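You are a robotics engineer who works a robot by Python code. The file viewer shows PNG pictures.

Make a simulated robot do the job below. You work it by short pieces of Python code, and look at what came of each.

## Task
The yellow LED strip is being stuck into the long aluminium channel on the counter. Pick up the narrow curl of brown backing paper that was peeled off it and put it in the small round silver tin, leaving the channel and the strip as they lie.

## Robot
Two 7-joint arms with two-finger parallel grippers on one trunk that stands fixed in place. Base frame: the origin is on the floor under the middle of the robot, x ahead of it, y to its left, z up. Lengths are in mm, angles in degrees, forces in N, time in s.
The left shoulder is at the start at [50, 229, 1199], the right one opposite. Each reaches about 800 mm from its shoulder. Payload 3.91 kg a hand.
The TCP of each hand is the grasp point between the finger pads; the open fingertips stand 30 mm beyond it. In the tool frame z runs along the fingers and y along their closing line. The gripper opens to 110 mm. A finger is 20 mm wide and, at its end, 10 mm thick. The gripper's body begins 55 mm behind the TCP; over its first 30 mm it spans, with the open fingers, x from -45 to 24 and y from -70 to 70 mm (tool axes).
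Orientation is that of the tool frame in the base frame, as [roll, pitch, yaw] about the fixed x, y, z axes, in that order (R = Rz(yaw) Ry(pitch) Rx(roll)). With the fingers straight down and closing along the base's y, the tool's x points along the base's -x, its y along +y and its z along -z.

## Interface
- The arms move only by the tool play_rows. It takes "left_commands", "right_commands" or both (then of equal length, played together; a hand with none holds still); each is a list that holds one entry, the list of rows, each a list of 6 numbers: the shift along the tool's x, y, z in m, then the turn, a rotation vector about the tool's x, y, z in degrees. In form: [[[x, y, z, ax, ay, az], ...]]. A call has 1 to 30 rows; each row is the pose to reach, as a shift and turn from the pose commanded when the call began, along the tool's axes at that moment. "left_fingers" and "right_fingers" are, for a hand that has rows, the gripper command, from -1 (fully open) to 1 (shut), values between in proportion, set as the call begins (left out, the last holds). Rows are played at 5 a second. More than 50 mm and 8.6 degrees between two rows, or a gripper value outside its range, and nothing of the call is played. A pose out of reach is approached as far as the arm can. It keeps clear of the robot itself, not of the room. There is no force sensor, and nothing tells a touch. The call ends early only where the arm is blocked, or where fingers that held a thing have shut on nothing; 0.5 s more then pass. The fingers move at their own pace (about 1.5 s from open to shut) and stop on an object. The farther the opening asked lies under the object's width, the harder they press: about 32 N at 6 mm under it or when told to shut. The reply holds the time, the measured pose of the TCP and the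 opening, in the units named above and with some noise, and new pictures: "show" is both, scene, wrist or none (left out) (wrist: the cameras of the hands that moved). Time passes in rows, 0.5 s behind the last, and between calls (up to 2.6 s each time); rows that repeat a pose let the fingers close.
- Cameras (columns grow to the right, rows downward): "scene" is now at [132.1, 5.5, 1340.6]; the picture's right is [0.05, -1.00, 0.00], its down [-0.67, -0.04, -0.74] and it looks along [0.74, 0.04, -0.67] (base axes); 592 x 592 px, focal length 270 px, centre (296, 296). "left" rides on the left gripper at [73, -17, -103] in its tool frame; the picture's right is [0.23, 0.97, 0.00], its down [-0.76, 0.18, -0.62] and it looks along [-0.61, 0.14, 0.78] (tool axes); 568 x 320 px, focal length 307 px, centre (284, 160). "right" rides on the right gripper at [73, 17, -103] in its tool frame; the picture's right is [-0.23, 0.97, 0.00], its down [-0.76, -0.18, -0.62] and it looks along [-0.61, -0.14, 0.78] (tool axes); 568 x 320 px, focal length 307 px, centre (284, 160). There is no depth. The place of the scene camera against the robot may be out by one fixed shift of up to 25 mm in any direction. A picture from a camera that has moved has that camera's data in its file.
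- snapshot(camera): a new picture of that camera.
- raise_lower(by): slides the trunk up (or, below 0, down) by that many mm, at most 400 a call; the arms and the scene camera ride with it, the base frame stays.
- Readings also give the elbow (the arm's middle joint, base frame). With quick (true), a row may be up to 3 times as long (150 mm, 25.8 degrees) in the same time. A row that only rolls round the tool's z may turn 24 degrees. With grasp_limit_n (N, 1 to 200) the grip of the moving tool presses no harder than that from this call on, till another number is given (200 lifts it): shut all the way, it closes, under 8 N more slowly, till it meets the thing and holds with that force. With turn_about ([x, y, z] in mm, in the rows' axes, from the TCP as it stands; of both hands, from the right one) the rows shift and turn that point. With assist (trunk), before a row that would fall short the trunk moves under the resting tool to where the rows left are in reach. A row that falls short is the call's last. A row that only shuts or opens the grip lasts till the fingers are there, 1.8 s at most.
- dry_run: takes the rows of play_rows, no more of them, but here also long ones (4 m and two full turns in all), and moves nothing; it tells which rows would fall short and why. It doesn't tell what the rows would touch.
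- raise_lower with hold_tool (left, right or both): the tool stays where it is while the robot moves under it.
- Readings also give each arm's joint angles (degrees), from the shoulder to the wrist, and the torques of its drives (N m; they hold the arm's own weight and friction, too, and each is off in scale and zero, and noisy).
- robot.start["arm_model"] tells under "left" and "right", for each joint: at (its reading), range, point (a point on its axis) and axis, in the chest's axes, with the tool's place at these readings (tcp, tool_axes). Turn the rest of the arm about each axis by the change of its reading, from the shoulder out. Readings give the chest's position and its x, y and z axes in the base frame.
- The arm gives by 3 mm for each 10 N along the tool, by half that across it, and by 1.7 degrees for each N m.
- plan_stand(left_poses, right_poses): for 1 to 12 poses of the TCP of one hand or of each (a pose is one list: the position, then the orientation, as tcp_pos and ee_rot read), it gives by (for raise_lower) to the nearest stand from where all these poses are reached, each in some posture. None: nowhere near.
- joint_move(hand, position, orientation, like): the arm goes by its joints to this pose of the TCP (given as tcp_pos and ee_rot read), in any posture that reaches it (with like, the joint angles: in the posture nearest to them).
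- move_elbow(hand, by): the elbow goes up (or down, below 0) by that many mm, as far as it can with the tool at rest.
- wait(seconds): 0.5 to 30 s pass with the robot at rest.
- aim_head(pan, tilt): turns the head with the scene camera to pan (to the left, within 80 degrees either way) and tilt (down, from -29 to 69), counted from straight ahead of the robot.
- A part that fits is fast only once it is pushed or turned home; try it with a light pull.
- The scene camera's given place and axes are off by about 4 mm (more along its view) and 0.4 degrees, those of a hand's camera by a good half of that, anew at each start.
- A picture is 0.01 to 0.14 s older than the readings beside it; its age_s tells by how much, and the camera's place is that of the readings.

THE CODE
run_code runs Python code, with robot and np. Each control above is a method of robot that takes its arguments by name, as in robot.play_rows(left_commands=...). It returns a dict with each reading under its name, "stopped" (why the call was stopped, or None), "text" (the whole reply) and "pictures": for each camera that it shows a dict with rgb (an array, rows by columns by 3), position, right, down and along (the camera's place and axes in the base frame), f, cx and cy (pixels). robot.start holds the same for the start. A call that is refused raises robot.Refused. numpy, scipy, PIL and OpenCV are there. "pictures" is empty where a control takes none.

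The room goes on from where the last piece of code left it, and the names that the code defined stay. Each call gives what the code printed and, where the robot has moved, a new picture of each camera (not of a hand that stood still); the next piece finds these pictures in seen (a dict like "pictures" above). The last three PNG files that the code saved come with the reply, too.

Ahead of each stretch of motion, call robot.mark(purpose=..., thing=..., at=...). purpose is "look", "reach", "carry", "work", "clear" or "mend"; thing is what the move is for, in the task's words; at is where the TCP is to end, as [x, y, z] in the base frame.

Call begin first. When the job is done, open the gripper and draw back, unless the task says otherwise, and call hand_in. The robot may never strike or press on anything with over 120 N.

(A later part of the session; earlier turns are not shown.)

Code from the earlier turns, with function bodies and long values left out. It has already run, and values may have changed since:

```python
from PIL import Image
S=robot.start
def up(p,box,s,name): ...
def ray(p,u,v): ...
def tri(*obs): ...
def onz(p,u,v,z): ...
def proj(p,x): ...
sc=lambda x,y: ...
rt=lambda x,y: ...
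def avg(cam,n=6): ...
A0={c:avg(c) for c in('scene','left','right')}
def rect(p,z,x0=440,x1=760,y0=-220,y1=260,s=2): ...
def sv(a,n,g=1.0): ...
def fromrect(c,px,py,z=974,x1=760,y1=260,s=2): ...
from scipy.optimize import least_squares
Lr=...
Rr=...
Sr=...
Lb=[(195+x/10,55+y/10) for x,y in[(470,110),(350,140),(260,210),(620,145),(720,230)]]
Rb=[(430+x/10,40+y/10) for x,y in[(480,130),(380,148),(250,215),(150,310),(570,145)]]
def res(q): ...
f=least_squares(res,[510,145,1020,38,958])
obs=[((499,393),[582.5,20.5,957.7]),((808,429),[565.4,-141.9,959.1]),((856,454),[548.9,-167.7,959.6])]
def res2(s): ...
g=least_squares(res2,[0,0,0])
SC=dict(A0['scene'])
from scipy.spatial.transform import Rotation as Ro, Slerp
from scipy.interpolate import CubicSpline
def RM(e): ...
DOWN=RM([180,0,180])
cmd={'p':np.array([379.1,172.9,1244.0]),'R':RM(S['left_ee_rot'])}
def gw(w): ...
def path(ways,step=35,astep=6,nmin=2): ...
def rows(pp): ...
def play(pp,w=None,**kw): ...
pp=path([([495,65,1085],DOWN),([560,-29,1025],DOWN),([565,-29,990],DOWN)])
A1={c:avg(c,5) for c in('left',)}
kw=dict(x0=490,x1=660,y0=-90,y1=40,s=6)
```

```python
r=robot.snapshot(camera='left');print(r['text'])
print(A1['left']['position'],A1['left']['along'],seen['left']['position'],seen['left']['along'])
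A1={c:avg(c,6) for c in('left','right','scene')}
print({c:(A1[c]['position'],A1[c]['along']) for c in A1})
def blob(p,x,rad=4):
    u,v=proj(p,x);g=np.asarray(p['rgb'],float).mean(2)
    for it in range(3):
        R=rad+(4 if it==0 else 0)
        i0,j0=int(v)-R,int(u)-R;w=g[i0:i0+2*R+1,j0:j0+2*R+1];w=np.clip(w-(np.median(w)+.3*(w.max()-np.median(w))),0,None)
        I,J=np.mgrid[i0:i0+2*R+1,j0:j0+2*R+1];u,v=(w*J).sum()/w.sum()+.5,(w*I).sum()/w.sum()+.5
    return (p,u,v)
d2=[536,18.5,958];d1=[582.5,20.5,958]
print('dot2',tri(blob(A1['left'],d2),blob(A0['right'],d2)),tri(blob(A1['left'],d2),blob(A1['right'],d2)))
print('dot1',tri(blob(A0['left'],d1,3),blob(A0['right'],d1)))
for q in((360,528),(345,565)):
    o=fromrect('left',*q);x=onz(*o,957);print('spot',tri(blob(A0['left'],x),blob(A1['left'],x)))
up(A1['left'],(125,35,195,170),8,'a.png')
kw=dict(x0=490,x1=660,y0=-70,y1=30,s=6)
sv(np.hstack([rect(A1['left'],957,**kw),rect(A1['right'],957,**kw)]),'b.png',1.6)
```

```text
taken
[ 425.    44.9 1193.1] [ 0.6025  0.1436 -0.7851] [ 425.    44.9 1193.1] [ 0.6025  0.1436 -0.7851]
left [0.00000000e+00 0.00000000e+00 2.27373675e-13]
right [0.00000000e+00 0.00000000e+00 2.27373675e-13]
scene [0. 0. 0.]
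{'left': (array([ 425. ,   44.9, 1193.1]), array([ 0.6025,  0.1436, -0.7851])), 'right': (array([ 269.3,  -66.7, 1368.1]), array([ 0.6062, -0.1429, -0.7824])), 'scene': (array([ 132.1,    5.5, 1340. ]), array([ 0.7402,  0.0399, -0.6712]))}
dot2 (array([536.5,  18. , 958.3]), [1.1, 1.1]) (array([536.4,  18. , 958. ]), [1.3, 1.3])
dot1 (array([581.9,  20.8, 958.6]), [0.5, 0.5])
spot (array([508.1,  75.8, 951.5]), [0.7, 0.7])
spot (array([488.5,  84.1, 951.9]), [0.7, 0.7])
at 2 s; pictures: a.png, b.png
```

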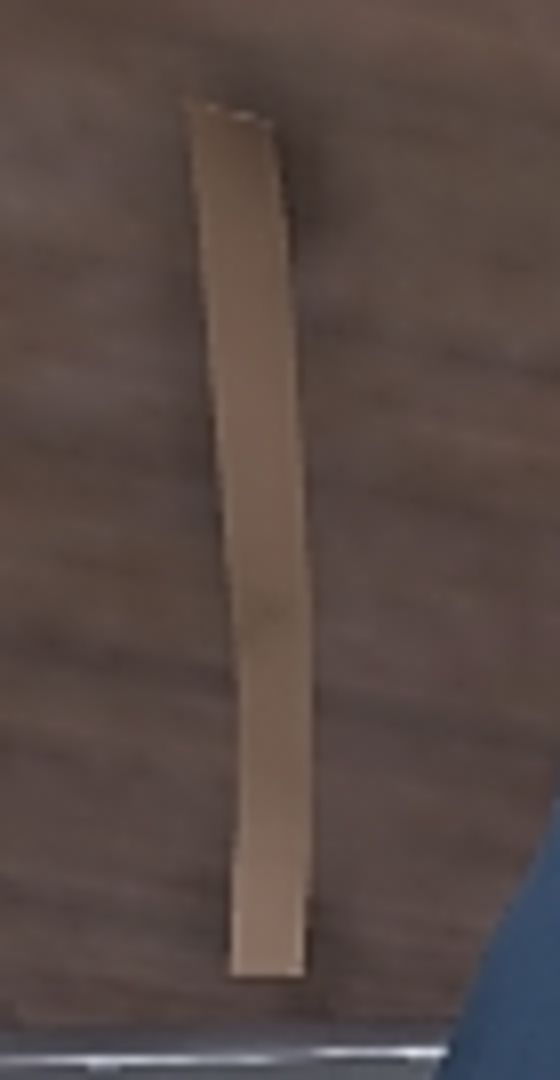

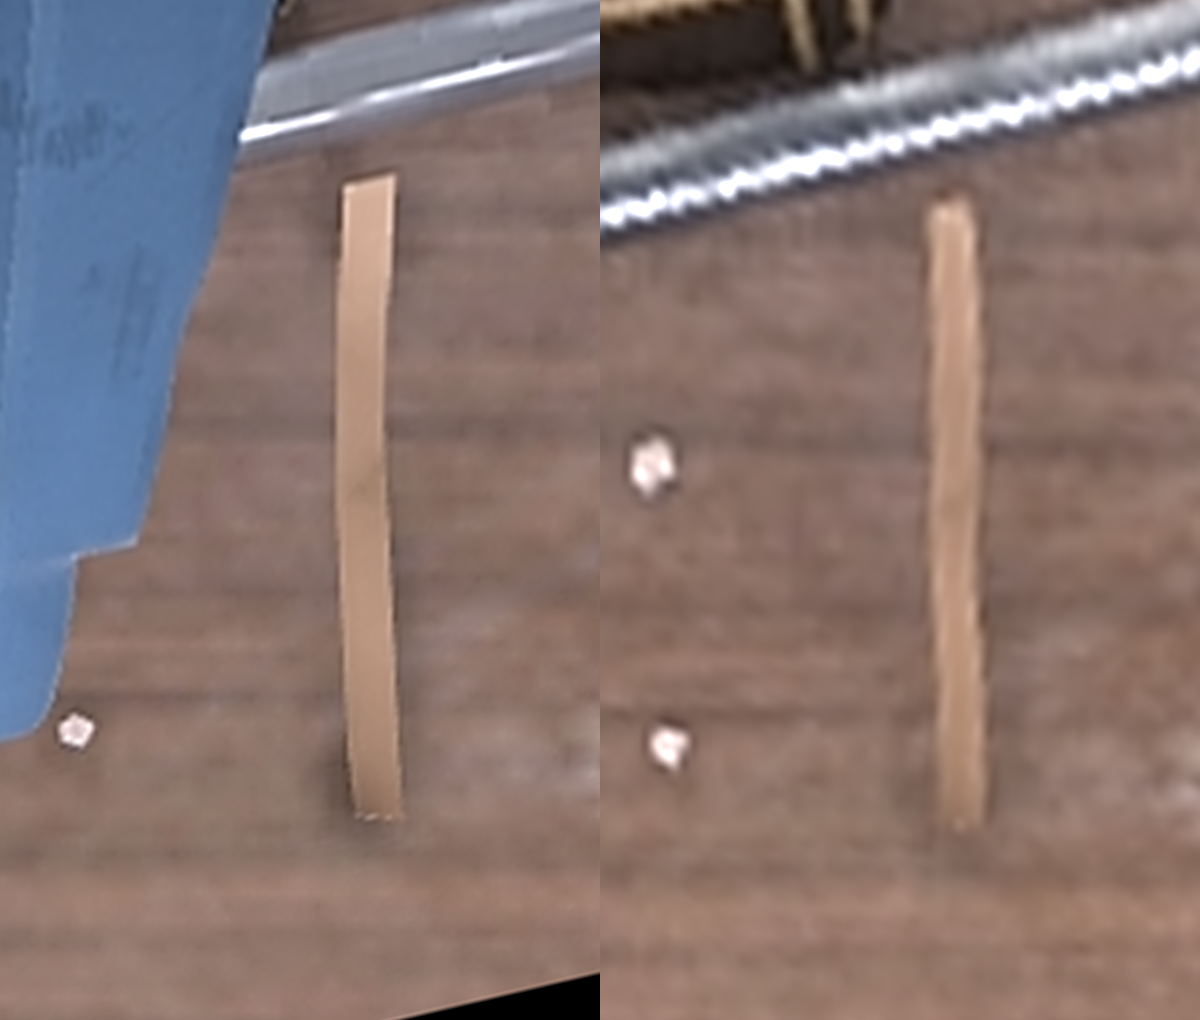

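```python
r=play(path([([545,-8,1048],DOWN),([566,-30,1010],DOWN)],step=35))
A2={c:avg(c,6) for c in('left','right')}
kw=dict(x0=490,x1=660,y0=-80,y1=40,s=5)
sv(np.hstack([rect(A1['left'],955,**kw),rect(A2['left'],955,**kw)]),'a.png',1.6)
up(A2['left'],(170,0,400,200),5,'b.png')
```

```text
6 rows None {'time': 3.5, 'left_tcp_pos': [567.2, -29.9, 1012.0], 'left_ee_rot': [179.9, -0.5, -179.9], 'left_gripper_width': 29.9, 'left_joint angles': [94.0, -4.8, -98.4, 44.8, 99.2, -87.0, 49.1], 'left_joint torques': [15.83, 0.86, 4.2, -0.52, -0.06, 0.11, 0.06], 'left_elbow': [358.7, 182.5, 1217.0], "left joints allow a turn about the tool's z of": [220.0, -120.0], 'chest position': [-1.0, -0.8, 1197.6]}
left [5.68434189e-14 0.00000000e+00 2.27373675e-13]
right [5.68434189e-14 0.00000000e+00 0.00000000e+00]
at 4 s; pictures: scene, left, a.png, b.png
```

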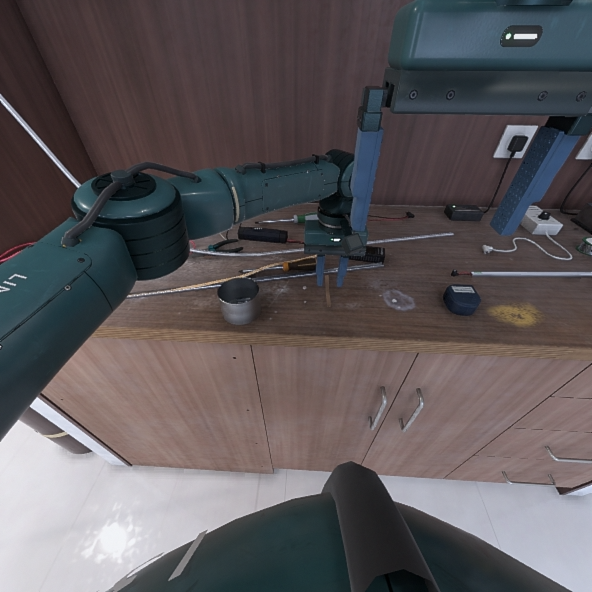

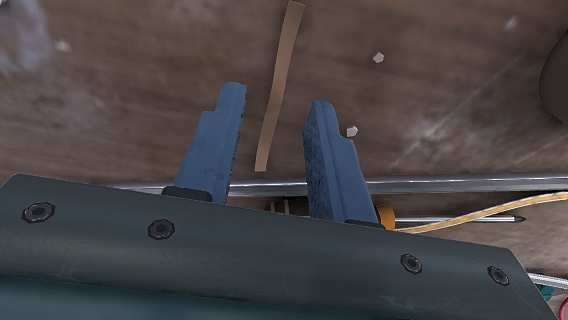

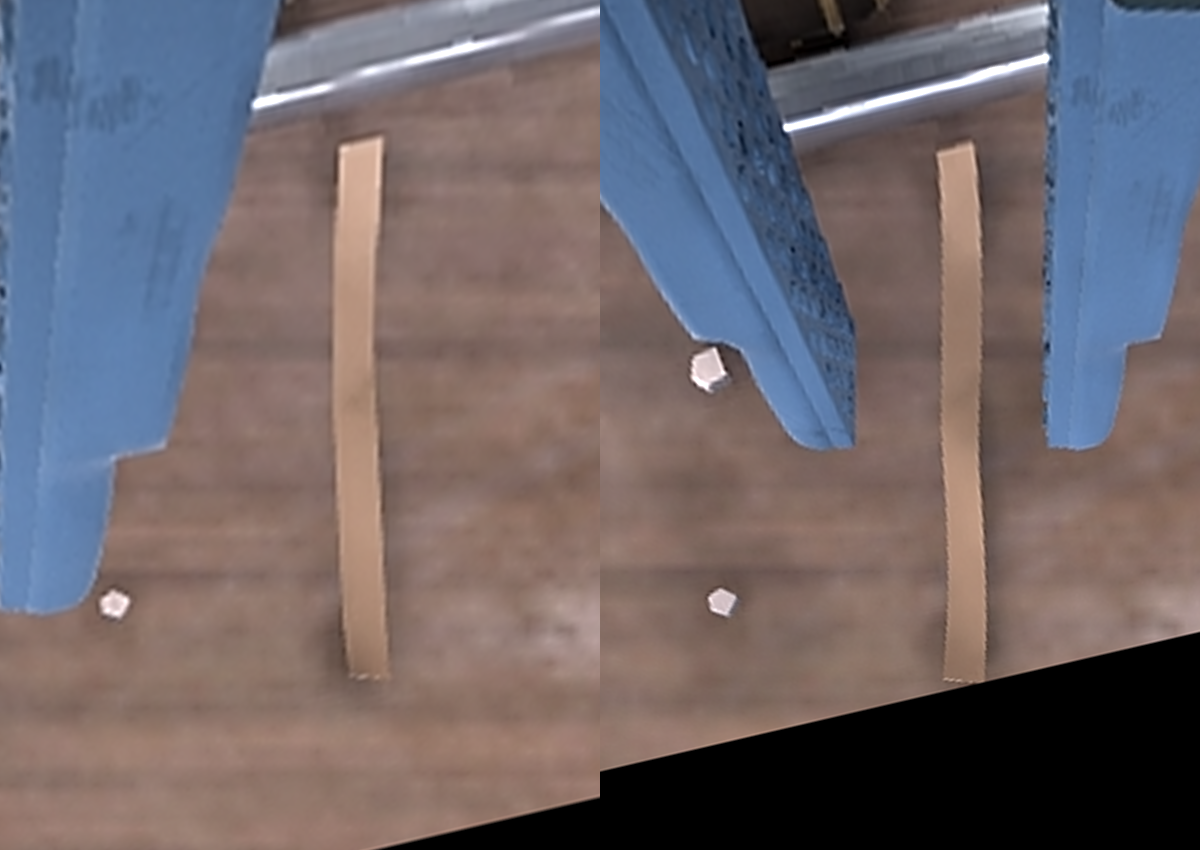

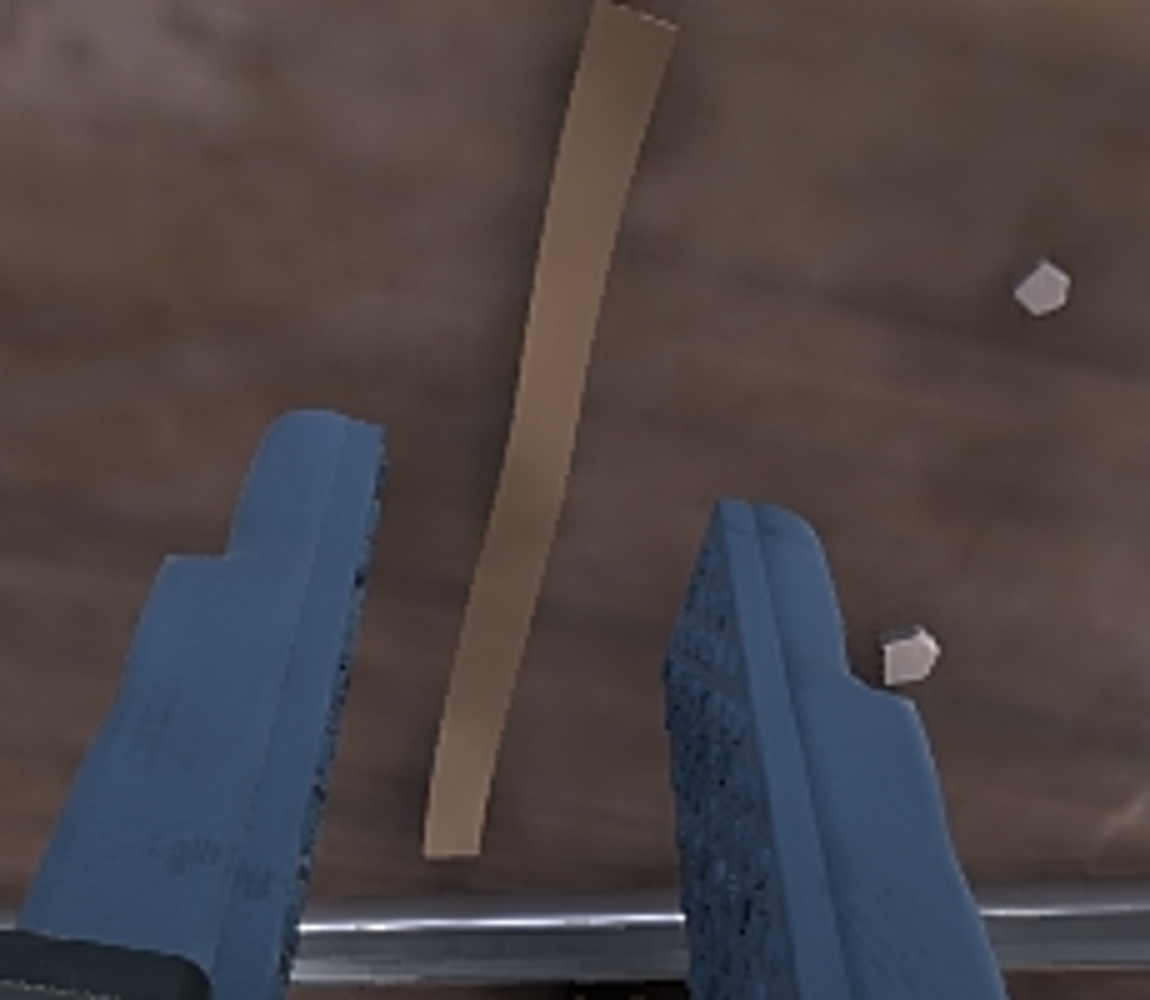

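```python
from scipy.ndimage import gaussian_filter as gf
def ncc(p,q,z,box):
    kw=dict(x0=box[0],x1=box[1],y0=box[2],y1=box[3],s=2)
    a=rect(p,z,**kw).mean(2);b=rect(q,z,**kw).mean(2)
    a=gf(a,1.5)-gf(a,10);b=gf(b,1.5)-gf(b,10)
    return (a*b).sum()/np.sqrt((a*a).sum()*(b*b).sum())
zs=np.arange(944,966,.25)
for box in[(545,625,-100,-70),(530,590,40,85),(505,530,10,90),(550,600,-150,-100),(525,545,-20,8)]:
    for nm,p,q in(('1-2',A1['left'],A2['left']),('R-2',A0['right'],A2['left'])):
        c=[ncc(p,q,z,box) for z in zs];print(box,nm,zs[np.argmax(c)],round(max(c),2))
l1=lambda x,y:(A1['left'],125+x/8,35+y/8);l2=lambda x,y:(A2['left'],170+x/5,y/5)
print('dot2',tri(blob(A1['left'],d2),l2(1043,287)))
print('near +y',tri(l1(274,124),l2(678,29)),'near -y',tri(l1(187,101),l2(598,-2)))
print('far +y',tri(l1(305,975),l2(479,854)),'far -y',tri(l1(232,975),l2(424,858)))
# fingertip corners
Rm=RM(r['left_ee_rot']);pm=np.array(r['left_tcp_pos'])
for t,ob in(([10,-15,30],(385,428)),([10,15,30],(720,499)),([-10,15,30],(664,660))):
    print(t,(proj(A2['left'],pm+Rm.apply(t))-[170,0])*5,ob, onz(*l2(*ob),982),(pm+Rm.apply(t)).round(1))
# profile
def edges(p,z,x):
    a=rect(p,z,x0=x-1,x1=x+1,y0=-42,y1=-20,s=10).mean(0);g=np.gradient(gf(a[:,0]-.5*a[:,2],3))
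    return -20-np.argmax(g)/10,-20-np.argmin(g)/10
for x in range(528,622,6):
    zz=np.arange(950,968,.5);E=np.array([np.r_[edges(A1['left'],z,x),edges(A2['left'],z,x)] for z in zz])
    o=[]
    for k in(0,1):
        i=np.argmin(abs(E[:,k]-E[:,k+2]));o.append((E[i,k].round(1),zz[i]))
    print(x,o)
```

```text
(545, 625, -100, -70) 1-2 954.25 0.75
(545, 625, -100, -70) R-2 944.0 0.45
(530, 590, 40, 85) 1-2 949.25 0.92
(530, 590, 40, 85) R-2 944.0 0.51
(505, 530, 10, 90) 1-2 948.5 0.44
(505, 530, 10, 90) R-2 946.25 0.26
(550, 600, -150, -100) 1-2 953.0 0.95
(550, 600, -150, -100) R-2 944.0 0.11
(525, 545, -20, 8) 1-2 951.5 0.87
(525, 545, -20, 8) R-2 946.5 0.49
dot2 (array([540.4,  16.7, 952.2]), [0.2, 0.2])
near +y (array([523.8, -28.8, 957.6]), [0.0, 0.0]) near -y (array([523. , -36.7, 958.2]), [0.2, 0.2])
far +y (array([629.4, -27.3, 955.7]), [0.5, 0.5]) far -y (array([628.5, -34.8, 959.3]), [0.3, 0.3])
[10, -15, 30] [429.82993915 427.46781907] (385, 428) [558.  -48.9 982. ] [557.  -44.9 982.1]
[10, 15, 30] [740.57657204 493.8011112 ] (720, 499) [557.9 -16.6 982. ] [556.9 -14.9 982.1]
[-10, 15, 30] [683.75528875 664.70087399] (664, 660) [576.8 -17.  982. ] [576.9 -14.8 981.9]
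528 [(np.float64(-29.0), np.float64(956.0)), (np.float64(-37.1), np.float64(956.0))]
534 [(np.float64(-29.0), np.float64(954.0)), (np.float64(-37.1), np.float64(955.0))]
540 [(np.float64(-29.3), np.float64(952.5)), (np.float64(-37.1), np.float64(954.5))]
546 [(np.float64(-29.1), np.float64(951.5)), (np.float64(-36.9), np.float64(954.0))]
552 [(np.float64(-29.1), np.float64(951.0)), (np.float64(-36.7), np.float64(954.5))]
558 [(np.float64(-28.8), np.float64(951.5)), (np.float64(-36.3), np.float64(954.0))]
564 [(np.float64(-28.5), np.float64(950.5)), (np.float64(-35.8), np.float64(955.0))]
570 [(np.float64(-28.0), np.float64(952.0)), (np.float64(-35.7), np.float64(954.5))]
576 [(np.float64(-27.7), np.float64(951.5)), (np.float64(-35.7), np.float64(954.0))]
582 [(np.float64(-27.7), np.float64(951.0)), (np.float64(-35.6), np.float64(953.0))]
588 [(np.float64(-27.9), np.float64(950.5)), (np.float64(-36.0), np.float64(951.5))]
594 [(np.float64(-27.9), np.float64(950.5)), (np.float64(-35.9), np.float64(950.5))]
600 [(np.float64(-27.8), np.float64(951.0)), (np.float64(-35.9), np.float64(951.0))]
606 [(np.float64(-27.9), np.float64(951.0)), (np.float64(-35.9), np.float64(951.5))]
612 [(np.float64(-27.9), np.float64(951.0)), (np.float64(-36.1), np.float64(951.5))]
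618 [(np.float64(-27.9), np.float64(952.0)), (np.float64(-35.9), np.float64(955.0))]
at 4 s; pictures: none, as the robot has not moved
```

```python
A2['scene']=avg('scene',6)
up(A2['right'],(300,90,420,200),9,'a.png')
up(A2['scene'],(295,245,365,315),14,'b.png')
a=Image.fromarray(A0['left']['rgb'].astype(np.uint8))
im=Image.new('RGB',(1280,800));im.paste(a.crop((110,45,174,125)).resize((640,800),Image.BICUBIC),(0,0));im.paste(a.crop((360,100,424,180)).resize((640,800),Image.BICUBIC),(640,0));im.save('c.png')
print(A2['left']['position'],A2['left']['along'],A2['right']['position'],A2['scene']['position'])
```

```text
scene [2.84217094e-14 0.00000000e+00 0.00000000e+00]
[ 494.9  -46.4 1115.1] [ 0.6017  0.1427 -0.7858] [ 269.6  -66.7 1368. ] [ 132.3    5.5 1340. ]
at 4 s; pictures: a.png, b.png, c.png
```

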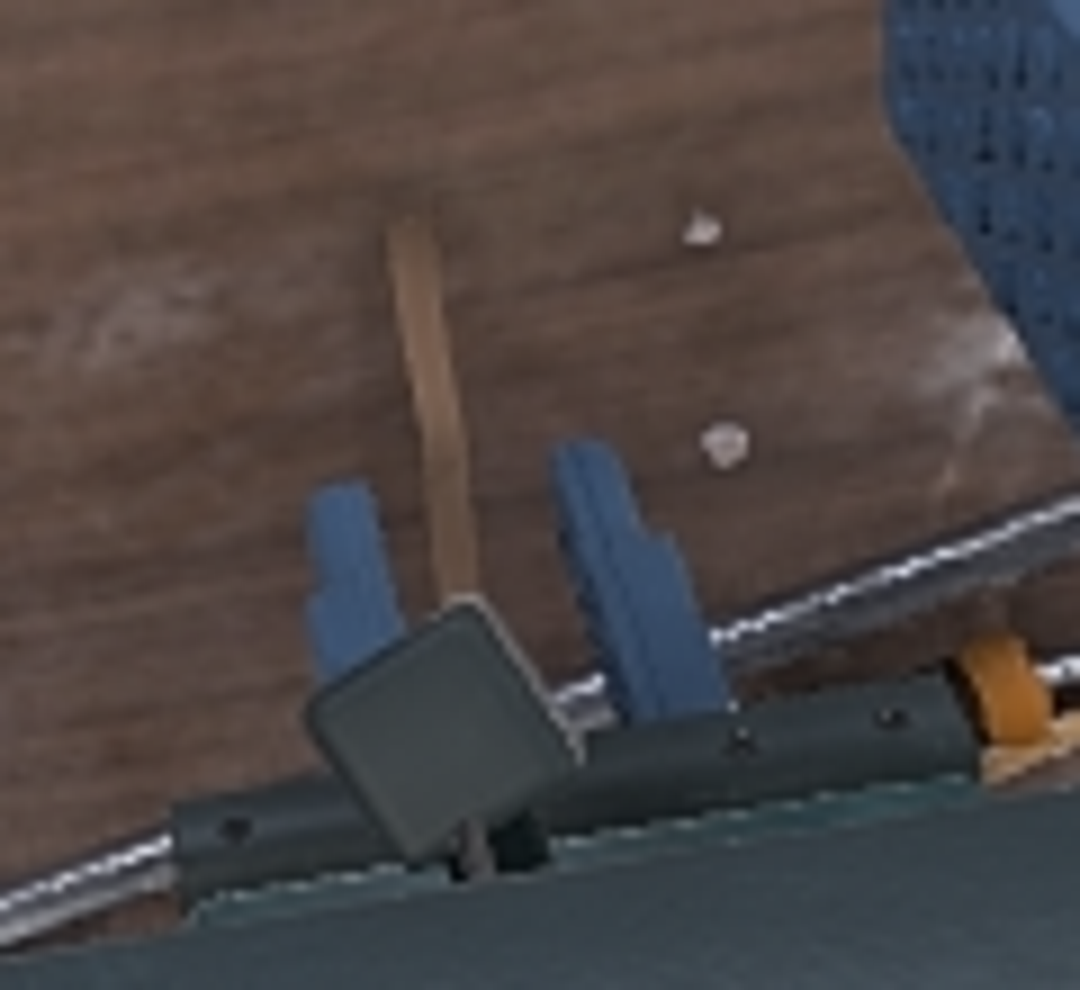

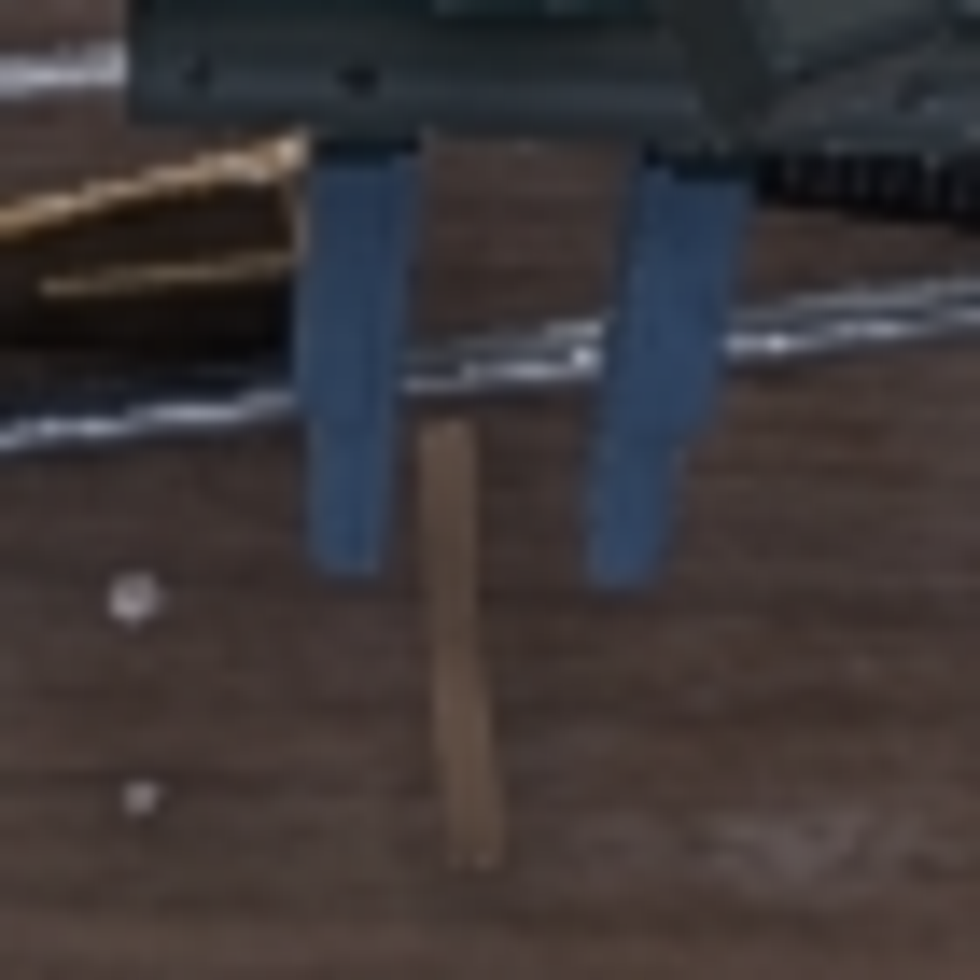

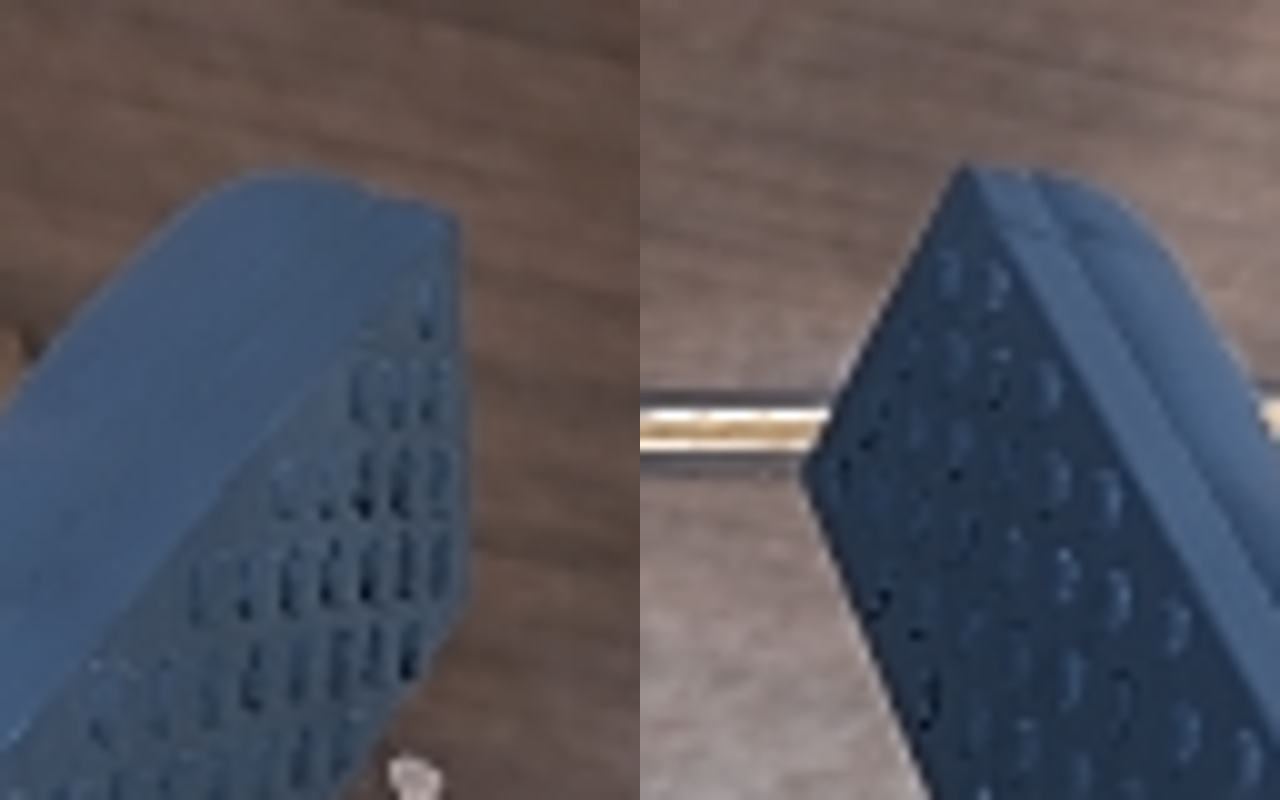

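```python
def adj(p,d):
    B=np.array([p['right'],p['down'],p['along']]).T
    q=dict(p);q['position']=p['position']+B@d[:3];B2=B@Ro.from_rotvec(np.radians(d[3:6])).as_matrix()
    q['right'],q['down'],q['along']=B2.T;return q
views={'L0':A0['left'],'L1':A1['left'],'L2':A2['left'],'R':A2['right'],'S':A2['scene']}
def uv(t):return np.array(t[1:],float)
r2=lambda x,y:np.array([300+x/9,90+y/9]);s2=lambda x,y:np.array([295+x/14,245+y/14])
LM={'d1':([584,20,954],{'L0':uv(blob(A0['left'],d1,3)),'L2':uv(l2(910,655)),'R':r2(725,444),'S':s2(133,599)}),
'd2':([539,17,953],{'L1':uv(blob(A1['left'],d2)),'L2':uv(l2(1043,287)),'R':r2(702,229),'S':s2(140,796)}),
'sm':([567,-143,955],{'L0':uv(blob(A0['left'],[565.4,-141.9,959.1],2)),'L1':uv(blob(A1['left'],[567,-144,955],3)),'L2':uv(blob(A2['left'],onz(A2['left'],62,45,955),6)),'R':uv(fromrect('right',798,413)),'S':uv(fromrect('scene',808,429))}),
'sp1':([508,76,952],{'L0':uv(blob(A0['left'],[508.1,75.8,951.5])),'L1':uv(blob(A1['left'],[508.1,75.8,951.5])),'L2':uv(blob(A2['left'],onz(A2['left'],511,23,952),8)),'S':uv(fromrect('scene',394,543))}),
'sp2':([488,84,952],{'L0':uv(blob(A0['left'],[488.5,84.1,951.9])),'L1':uv(blob(A1['left'],[488.5,84.1,951.9])),'S':uv(fromrect('scene',379,579))}),
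'n1':([523,-29,958],{'L1':uv(l1(274,124)),'L2':uv(l2(678,29))}),
'f1':([629,-27,956],{'L1':uv(l1(305,975)),'L2':uv(l2(479,854)),'R':np.array([320+420/12,100+778/12])}),
'f2':([628,-35,959],{'L1':uv(l1(232,975)),'L2':uv(l2(424,858)),'R':np.array([320+367/12,100+793/12])})}
p0,R0=np.array(S['left_tcp_pos']),RM(S['left_ee_rot'])
FT=[('L0',p0,R0,55,1,-1,(110+45.8,45+21.2)),('L0',p0,R0,55,-1,-1,(110+47,45+60)),('L0',p0,R0,55,1,1,(360+32.6,100+16.4)),('L0',p0,R0,55,-1,1,(360+16,100+47.5)),
('L2',pm,Rm,15,1,-1,uv(l2(385,428))),('L2',pm,Rm,15,1,1,uv(l2(720,499))),('L2',pm,Rm,15,-1,1,uv(l2(664,660))),
('R',pm,Rm,15,1,-1,r2(370,479)),('R',pm,Rm,15,1,1,r2(553,443)),('S',pm,Rm,15,1,1,s2(382,578)),('S',pm,Rm,15,1,-1,s2(590,588))]
names=list(LM)
def resb(q):
    V={'L0':adj(views['L0'],q[0:6]+q[18:24]),'L1':adj(views['L1'],q[0:6]+q[24:30]),'L2':adj(views['L2'],q[0:6]),'R':adj(views['R'],q[6:12]),'S':adj(views['S'],q[12:18])}
    o=[]
    for i,n in enumerate(names):
        X=q[33+3*i:36+3*i]
        for v,ob in LM[n][1].items():o+=list((proj(V[v],X)-ob)/.4)
    for v,p,R,h,sx,sy,ob in FT:
        c=adj(views['L0'],q[0:6]) if v=='L0' else V[v]
        o+=list((proj(c,p+R.apply([sx*(10+q[30]),sy*(h+q[31]),30+q[32]]))-ob)/.4)
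    sg=np.r_[[2]*3,[.25]*3,[2]*3,[.25]*3,[15]*3,[.4]*3,[.4]*3,[.07]*3,[.4]*3,[.07]*3,.5,1,.5]
    return np.r_[o,q[:33]/sg]
fb=least_squares(resb,np.r_[np.zeros(33),np.concatenate([LM[n][0] for n in names])],loss='soft_l1')
q=fb.x;C=np.linalg.inv(fb.jac.T@fb.jac);sd=np.sqrt(np.diag(C))
print(q[:30].reshape(5,6).round(2),q[30:33].round(2),np.sqrt(np.mean(fb.fun**2)),np.abs(fb.fun).max())
for i,n in enumerate(names):print(n,q[33+3*i:36+3*i].round(1),sd[33+3*i:36+3*i].round(1))
QL,QR,QS=q[0:6],q[6:12],q[12:18]
L1=adj(A1['left'],QL+q[24:30]);L2=adj(A2['left'],QL)
for box in[(545,625,-100,-70),(530,590,40,85),(550,600,-150,-100),(525,545,-20,8)]:
    c=[ncc(L1,L2,z,box) for z in zs];print(box,zs[np.argmax(c)],round(max(c),2))
for x in range(528,622,8):
    zz=np.arange(946,968,.25);E=np.array([np.r_[edges(L1,z,x),edges(L2,z,x)] for z in zz]);o=[]
    for k in(0,1):
        i=np.argmin(abs(E[:,k]-E[:,k+2]));o+=[float(E[i,k].round(1)),float(zz[i])]
    print(x,o)
```

```text
[[ 2.360e+00 -1.300e-01  4.480e+00 -1.400e-01  2.600e-01  9.000e-02]
 [-7.600e-01  7.600e-01 -5.600e-01 -5.000e-02  1.100e-01 -1.000e-02]
 [-1.081e+01  1.290e+00 -9.800e+00 -1.000e-02 -1.800e-01 -1.100e-01]
 [-0.000e+00  1.000e-01 -6.000e-02 -2.000e-02 -3.000e-02  1.000e-02]
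 [-1.600e-01 -3.400e-01  3.100e-01  3.000e-02  1.000e-02  2.000e-02]] [-0.36  0.72 -0.04] 1.0817076524249742 6.384595416956422
d1 [589.8  23.6 948.6] [0.7 0.4 1.2]
d2 [542.7  20.8 948.1] [0.5 0.4 1.1]
sm [ 575.9 -144.6  945.2] [0.9 0.9 1.8]
sp1 [511.7  80.4 945.7] [0.5 0.5 1. ]
sp2 [491.5  88.7 946.8] [0.8 0.5 1.7]
n1 [526.3 -24.9 952.6] [0.5 0.3 1.3]
f1 [632.6 -23.3 950.8] [1.2 0.3 1.6]
f2 [631.9 -30.8 954.2] [1.2 0.3 1.6]
(545, 625, -100, -70) 947.5 0.89
(530, 590, 40, 85) 945.75 0.85
(550, 600, -150, -100) 944.0 0.45
(525, 545, -20, 8) 946.5 0.84
528 [-25.0, 952.5, -33.1, 951.75]
536 [-25.1, 949.5, -33.3, 950.0]
544 [-25.3, 947.5, -33.2, 949.5]
552 [-25.1, 946.0, -32.9, 949.0]
560 [-24.9, 946.25, -32.4, 948.75]
568 [-24.3, 946.25, -31.9, 949.25]
576 [-23.9, 947.25, -31.7, 949.5]
584 [-23.6, 946.0, -31.6, 948.0]
592 [-23.7, 946.0, -31.9, 946.0]
600 [-25.6, 962.25, -31.8, 946.0]
608 [-23.8, 946.0, -32.0, 946.0]
616 [-23.8, 946.25, -31.9, 947.5]
at 4 s; pictures: none, as the robot has not moved
```

```python
lab=[(n,v) for n in names for v in LM[n][1]]+[(t[0],t[3],t[4],t[5]) for t in FT]
for l,e in zip(lab,fb.fun[:2*len(lab)].reshape(-1,2)*.4):print(l,e.round(1),end='; ')
print()
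def projk(p,x,k):
    r=np.array(x,float)-p['position'];z=r@p['along'];a=np.array([r@p['right'],r@p['down']])/z
    return np.array([p['cx'],p['cy']])+p['f']*a*(1+k[0]+k[1]*(a@a))
def resc(qq):
    q=qq[:-6];K={'L':qq[-6:-4],'R':qq[-4:-2],'S':qq[-2:]}
    V={'L0':adj(views['L0'],q[0:6]+q[18:24]),'L1':adj(views['L1'],q[0:6]+q[24:30]),'L2':adj(views['L2'],q[0:6]),'R':adj(views['R'],q[6:12]),'S':adj(views['S'],q[12:18])}
    o=[]
    for i,n in enumerate(names):
        X=q[33+3*i:36+3*i]
        for v,ob in LM[n][1].items():o+=list((projk(V[v],X,K[v[0]])-ob)/.4)
    for v,p,R,h,sx,sy,ob in FT:
        c=adj(views['L0'],q[0:6]) if v=='L0' else V[v]
        o+=list((projk(c,p+R.apply([sx*(10+q[30]),sy*(h+q[31]),30+q[32]]),K[v[0]])-ob)/.4)
    sg=np.r_[[2]*3,[.25]*3,[2]*3,[.25]*3,[15]*3,[.4]*3,[.7]*3,[.1]*3,[.7]*3,[.1]*3,.5,1,.5]
    return np.r_[o,q[:33]/sg,qq[-6:]/np.array([.01,.03]*3)]
fc=least_squares(resc,np.r_[q,np.zeros(6)],loss='soft_l1',x_scale='jac');q2=fc.x;sd=np.sqrt(np.diag(np.linalg.inv(fc.jac.T@fc.jac)))
np.set_printoptions(suppress=True)
print(q2[:30].reshape(5,6).round(2),q2[30:33].round(2),q2[-6:].round(3),fb.cost,fc.cost)
for i,n in enumerate(names):print(n,q2[33+3*i:36+3*i].round(1),sd[33+3*i:36+3*i].round(1))
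for l,e in zip(lab,fc.fun[:2*len(lab)].reshape(-1,2)*.4):print(l,e.round(1),end='; ')
```

```text
('d1', 'L0') [-0. -0.]; ('d1', 'L2') [-0.1 -0. ]; ('d1', 'R') [0.5 0. ]; ('d1', 'S') [ 0.1 -0. ]; ('d2', 'L1') [-0.1 -0.1]; ('d2', 'L2') [0.  0.1]; ('d2', 'R') [ 0.1 -0. ]; ('d2', 'S') [0.1 0.4]; ('sm', 'L0') [-0.3 -0.2]; ('sm', 'L1') [ 0.3 -0.1]; ('sm', 'L2') [-0.1  0.1]; ('sm', 'R') [-0.1 -0. ]; ('sm', 'S') [-0.4 -0.2]; ('sp1', 'L0') [0.2 0.2]; ('sp1', 'L1') [-0.2  0.2]; ('sp1', 'L2') [ 0.  -0.2]; ('sp1', 'S') [-0.1  0.1]; ('sp2', 'L0') [0.1 0.1]; ('sp2', 'L1') [-0.1 -0.1]; ('sp2', 'S') [-0.2 -0.1]; ('n1', 'L1') [-0. -0.]; ('n1', 'L2') [0. 0.]; ('f1', 'L1') [ 0.  -0.2]; ('f1', 'L2') [-0.1  0.2]; ('f1', 'R') [ 0.1 -0.3]; ('f2', 'L1') [ 0. -0.]; ('f2', 'L2') [-0.1 -0.1]; ('f2', 'R') [0.5 0.1]; ('L0', 55, 1, -1) [0.5 0.4]; ('L0', 55, -1, -1) [0.2 0.2]; ('L0', 55, 1, 1) [0.1 0.8]; ('L0', 55, -1, 1) [0.4 0.7]; ('L2', 15, 1, -1) [-0.5 -2.6]; ('L2', 15, 1, 1) [-0.2 -2.4]; ('L2', 15, -1, 1) [ 0.  -0.6]; ('R', 15, 1, -1) [-1.1  0. ]; ('R', 15, 1, 1) [-0.9  0.2]; ('S', 15, 1, 1) [0.1 0. ]; ('S', 15, 1, -1) [ 0.4 -0.1]; 
[[  2.5   -0.07   3.93  -0.12   0.22   0.08]
 [ -0.88   0.85   0.03  -0.05   0.08  -0.  ]
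 [-10.9    1.21  -9.1   -0.01  -0.16  -0.09]
 [ -0.01   0.13  -0.13  -0.01  -0.04   0.03]
 [ -0.31  -0.52   0.62   0.03   0.01   0.03]] [-0.35  0.75 -0.07] [ 0.003 -0.001 -0.003 -0.009 -0.001  0.009] 29.664911497867596 28.314896625487656
d1 [589.8  23.5 948.7] [0.8 0.5 1.3]
d2 [542.7  20.8 948.2] [0.6 0.5 1.3]
sm [ 576.1 -145.   944.9] [1.1 1.1 2. ]
sp1 [511.6  80.3 946. ] [0.6 0.7 1. ]
sp2 [491.7  88.5 946.7] [0.8 0.7 1.8]
n1 [526.3 -24.9 952.7] [0.5 0.3 1.5]
f1 [632.6 -23.3 950.8] [1.4 0.4 1.8]
f2 [631.9 -30.8 954.1] [1.5 0.3 1.8]
('d1', 'L0') [-0. -0.]; ('d1', 'L2') [-0.1 -0. ]; ('d1', 'R') [0.4 0.1]; ('d1', 'S') [ 0. -0.]; ('d2', 'L1') [-0.1 -0.1]; ('d2', 'L2') [0.1 0.1]; ('d2', 'R') [0.1 0.1]; ('d2', 'S') [0.1 0.4]; ('sm', 'L0') [-0.2 -0.2]; ('sm', 'L1') [ 0.2 -0.1]; ('sm', 'L2') [-0.1  0.1]; ('sm', 'R') [-0. -0.]; ('sm', 'S') [-0.3 -0.1]; ('sp1', 'L0') [0.1 0.2]; ('sp1', 'L1') [-0.1  0.2]; ('sp1', 'L2') [-0.  -0.2]; ('sp1', 'S') [-0.1  0. ]; ('sp2', 'L0') [0.1 0.1]; ('sp2', 'L1') [-0.1 -0.1]; ('sp2', 'S') [-0.2 -0.1]; ('n1', 'L1') [-0. -0.]; ('n1', 'L2') [0. 0.]; ('f1', 'L1') [ 0.  -0.1]; ('f1', 'L2') [-0.1  0.2]; ('f1', 'R') [ 0.1 -0.4]; ('f2', 'L1') [-0.   0.1]; ('f2', 'L2') [-0.1 -0.1]; ('f2', 'R') [0.5 0. ]; ('L0', 55, 1, -1) [0.5 0.4]; ('L0', 55, -1, -1) [0.2 0.2]; ('L0', 55, 1, 1) [0.1 0.8]; ('L0', 55, -1, 1) [0.4 0.8]; ('L2', 15, 1, -1) [-0.6 -2.6]; ('L2', 15, 1, 1) [-0.2 -2.4]; ('L2', 15, -1, 1) [ 0.  -0.6]; ('R', 15, 1, -1) [-1. -0.]; ('R', 15, 1, 1) [-0.8  0.2]; ('S', 15, 1, 1) [0.1 0. ]; ('S', 15, 1, -1) [ 0.4 -0.1];
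at 4 s; pictures: none, as the robot has not moved
```

```python
def Bm(p):
    U,_,Vt=np.linalg.svd(np.array([p['right'],p['down'],p['along']]).T);return U@Vt
Mt=Ro.from_matrix([R0.as_matrix().T@Bm(A0['left']),RM([179.9,-.4,-179.9]).as_matrix().T@Bm(A1['left']),Rm.as_matrix().T@Bm(A2['left'])]).mean().as_matrix()
def tool(p):
    R=Ro.from_matrix(Bm(p)@Mt.T);return p['position']-R.apply([73.3,-17,-103]),R
for a in(A0,A1,A2):
    t=tool(a['left']);print(t[0].round(1),t[1].as_euler('xyz',degrees=True).round(2))
T0,T2=tool(A0['left']),tool(A2['left'])
FT=[(t[0],*(T0 if t[0]=='L0' else T2),*t[3:]) for t in FT]
FT[6]=FT[6][:-1]+(uv(l2(663,669)),)
fb=least_squares(resb,q,loss='soft_l1');q=fb.x;sd=np.sqrt(np.diag(np.linalg.inv(fb.jac.T@fb.jac)))
print(q[:30].reshape(5,6).round(2),q[30:33].round(2),fb.cost,np.abs(fb.fun).max())
for i,n in enumerate(names):print(n,q[33+3*i:36+3*i].round(1),sd[33+3*i:36+3*i].round(1))
QL,QR,QS=q[0:6],q[6:12],q[12:18]
L1=adj(A1['left'],QL+q[24:30]);L2=adj(A2['left'],QL);zs=np.arange(940,960,.25)
for box in[(545,625,-100,-70),(530,590,40,85),(550,600,-135,-100),(525,545,-20,8)]:
    c=[ncc(L1,L2,z,box) for z in zs];print(box,zs[np.argmax(c)],round(max(c),2))
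for x in range(528,622,8):
    zz=np.arange(942,958,.25);E=np.array([np.r_[edges(L1,z,x),edges(L2,z,x)] for z in zz]);o=[]
    for k in(0,1):
        i=np.argmin(abs(E[:,k]-E[:,k+2]));o+=[float(E[i,k].round(1)),float(zz[i])]
    print(x,o)
```

```text
[ 378.4  173.  1243.8] [-179.93   -0.16 -179.8 ]
[ 497.7   62.2 1089.7] [ 179.91   -0.34 -179.92]
[ 567.5  -29.2 1011.6] [ 179.93   -0.4  -179.98]
[[  3.01  -0.82   3.01  -0.15   0.19   0.11]
 [ -0.6    0.7   -0.67  -0.     0.11  -0.02]
 [-12.02   1.62  -9.53  -0.    -0.09  -0.21]
 [  0.05   0.12  -0.01  -0.03  -0.01   0.01]
 [ -0.17  -0.31   0.38   0.03   0.01   0.01]] [-0.23  0.83 -0.05] 12.865386651424238 2.1785552329733093
d1 [588.3  23.6 949.6] [0.7 0.4 1.1]
d2 [541.2  20.8 949.1] [0.4 0.4 1.1]
sm [ 573.8 -143.9  947.1] [0.9 0.9 1.7]
sp1 [510.3  80.5 946.5] [0.4 0.5 0.9]
sp2 [490.2  88.7 947.7] [0.7 0.5 1.7]
n1 [524.8 -24.8 953.6] [0.4 0.2 1.2]
f1 [630.8 -23.3 952. ] [1.2 0.3 1.5]
f2 [630.1 -30.8 955.3] [1.2 0.3 1.6]
(545, 625, -100, -70) 948.75 0.89
(530, 590, 40, 85) 946.75 0.85
(550, 600, -135, -100) 948.25 0.98
(525, 545, -20, 8) 947.5 0.86
528 [-24.9, 952.75, -33.0, 952.5]
536 [-25.0, 949.5, -33.1, 950.5]
544 [-25.2, 948.25, -33.0, 950.5]
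552 [-24.9, 947.25, -32.7, 950.25]
560 [-24.7, 947.5, -32.2, 950.25]
568 [-24.2, 947.5, -31.7, 950.5]
576 [-23.8, 947.75, -31.6, 950.75]
584 [-23.6, 947.25, -31.7, 948.75]
592 [-23.7, 947.0, -31.8, 947.25]
600 [-23.7, 947.25, -31.9, 946.75]
608 [-23.7, 947.5, -31.9, 947.5]
616 [-23.8, 947.25, -32.0, 949.75]
at 4 s; pictures: none, as the robot has not moved
```

```python
robot.mark(purpose='reach',thing='curl of brown backing paper',at=[575,-28,977.5])
r=play(path([([574,-28.7,976.5],DOWN)],step=11),w=22)
A3={c:avg(c,6) for c in('left','right','scene')}
T3=tool(A3['left']);print(T3[0].round(1),T3[1].as_euler('xyz',degrees=True).round(2))
L3=adj(A3['left'],QL)
for box in[(565,625,-100,-70),(550,590,40,75),(560,600,-120,-90)]:
    for a in(L1,L2):
        c=[ncc(a,L3,z,box) for z in zs];print(box,zs[np.argmax(c)],round(max(c),2))
up(A3['left'],(170,0,400,200),5,'b.png')
```

```text
4 rows None {'time': 4.8, 'left_tcp_pos': [573.5, -28.7, 979.5], 'left_ee_rot': [-180.0, 0.2, 179.9], 'left_gripper_width': 21.8, 'left_joint angles': [90.4, -6.0, -99.1, 41.6, 97.0, -84.3, 47.3], 'left_joint torques': [12.88, -0.21, 3.36, -1.16, -0.35, 0.56, 0.01], 'left_elbow': [354.7, 175.2, 1195.9], "left joints allow a turn about the tool's z of": [220.0, -120.0], 'chest position': [-0.8, -0.4, 1198.5]}
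left [0. 0. 0.]
right [0. 0. 0.]
scene [0. 0. 0.]
[574.3 -28.9 979. ] [ 179.88    0.08 -179.97]
(565, 625, -100, -70) 948.75 0.93
(565, 625, -100, -70) 952.75 0.86
(550, 590, 40, 75) 948.5 0.79
(550, 590, 40, 75) 953.75 0.98
(560, 600, -120, -90) 948.0 0.97
(560, 600, -120, -90) 950.75 0.97
at 5 s; pictures: scene, left, b.png
```

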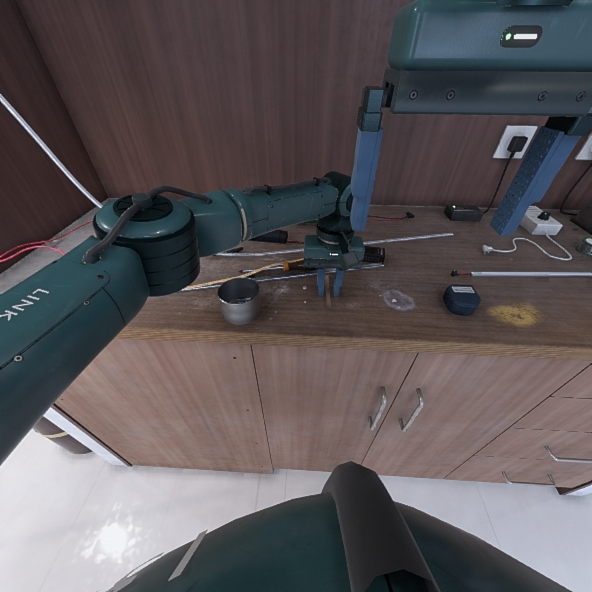

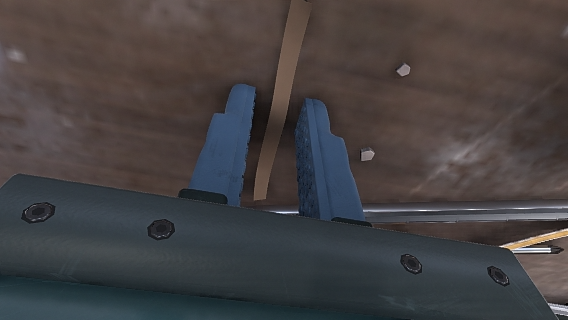

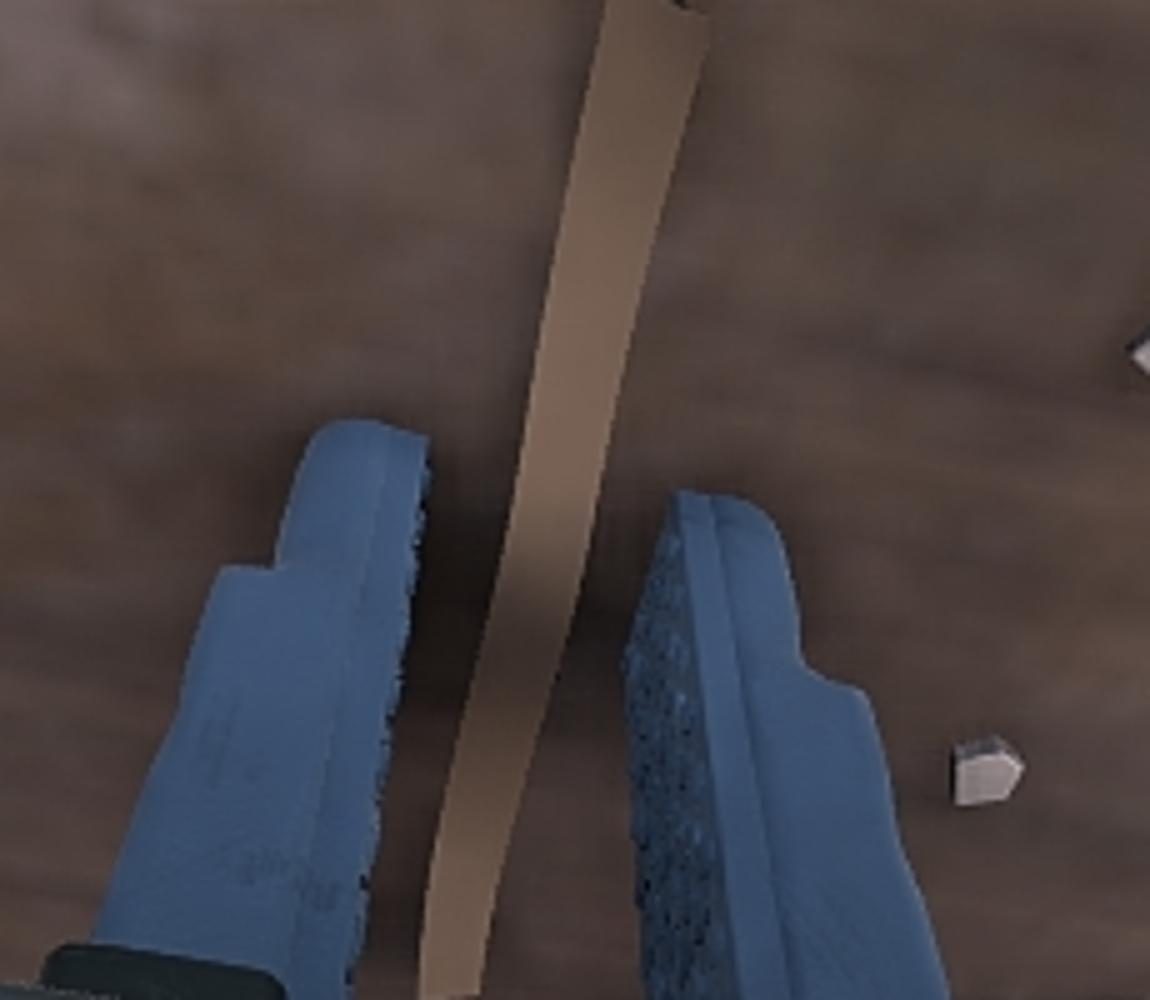

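```python
r=play([(cmd['p'],cmd['R'])],w=0,grasp_limit_n=7)
A4={c:avg(c,4) for c in('left',)}
up(A4['left'],(170,0,400,220),5,'b.png')
```

```text
1 rows None {'time': 6.1, 'left_tcp_pos': [573.7, -28.8, 979.9], 'left_ee_rot': [-179.9, 0.3, 179.9], 'left_gripper_width': 1.6, 'left_joint angles': [90.4, -5.9, -99.0, 41.8, 96.9, -84.1, 47.3], 'left_joint torques': [12.74, -0.48, 2.85, -0.65, 0.14, 0.0, 0.0], 'left_elbow': [356.0, 177.9, 1196.9], "left joints allow a turn about the tool's z of": [220.0, -120.0], 'chest position': [-0.6, -0.4, 1198.4]}
left [0.04330127 0.         0.        ]
at 7 s; pictures: scene, left, b.png
```

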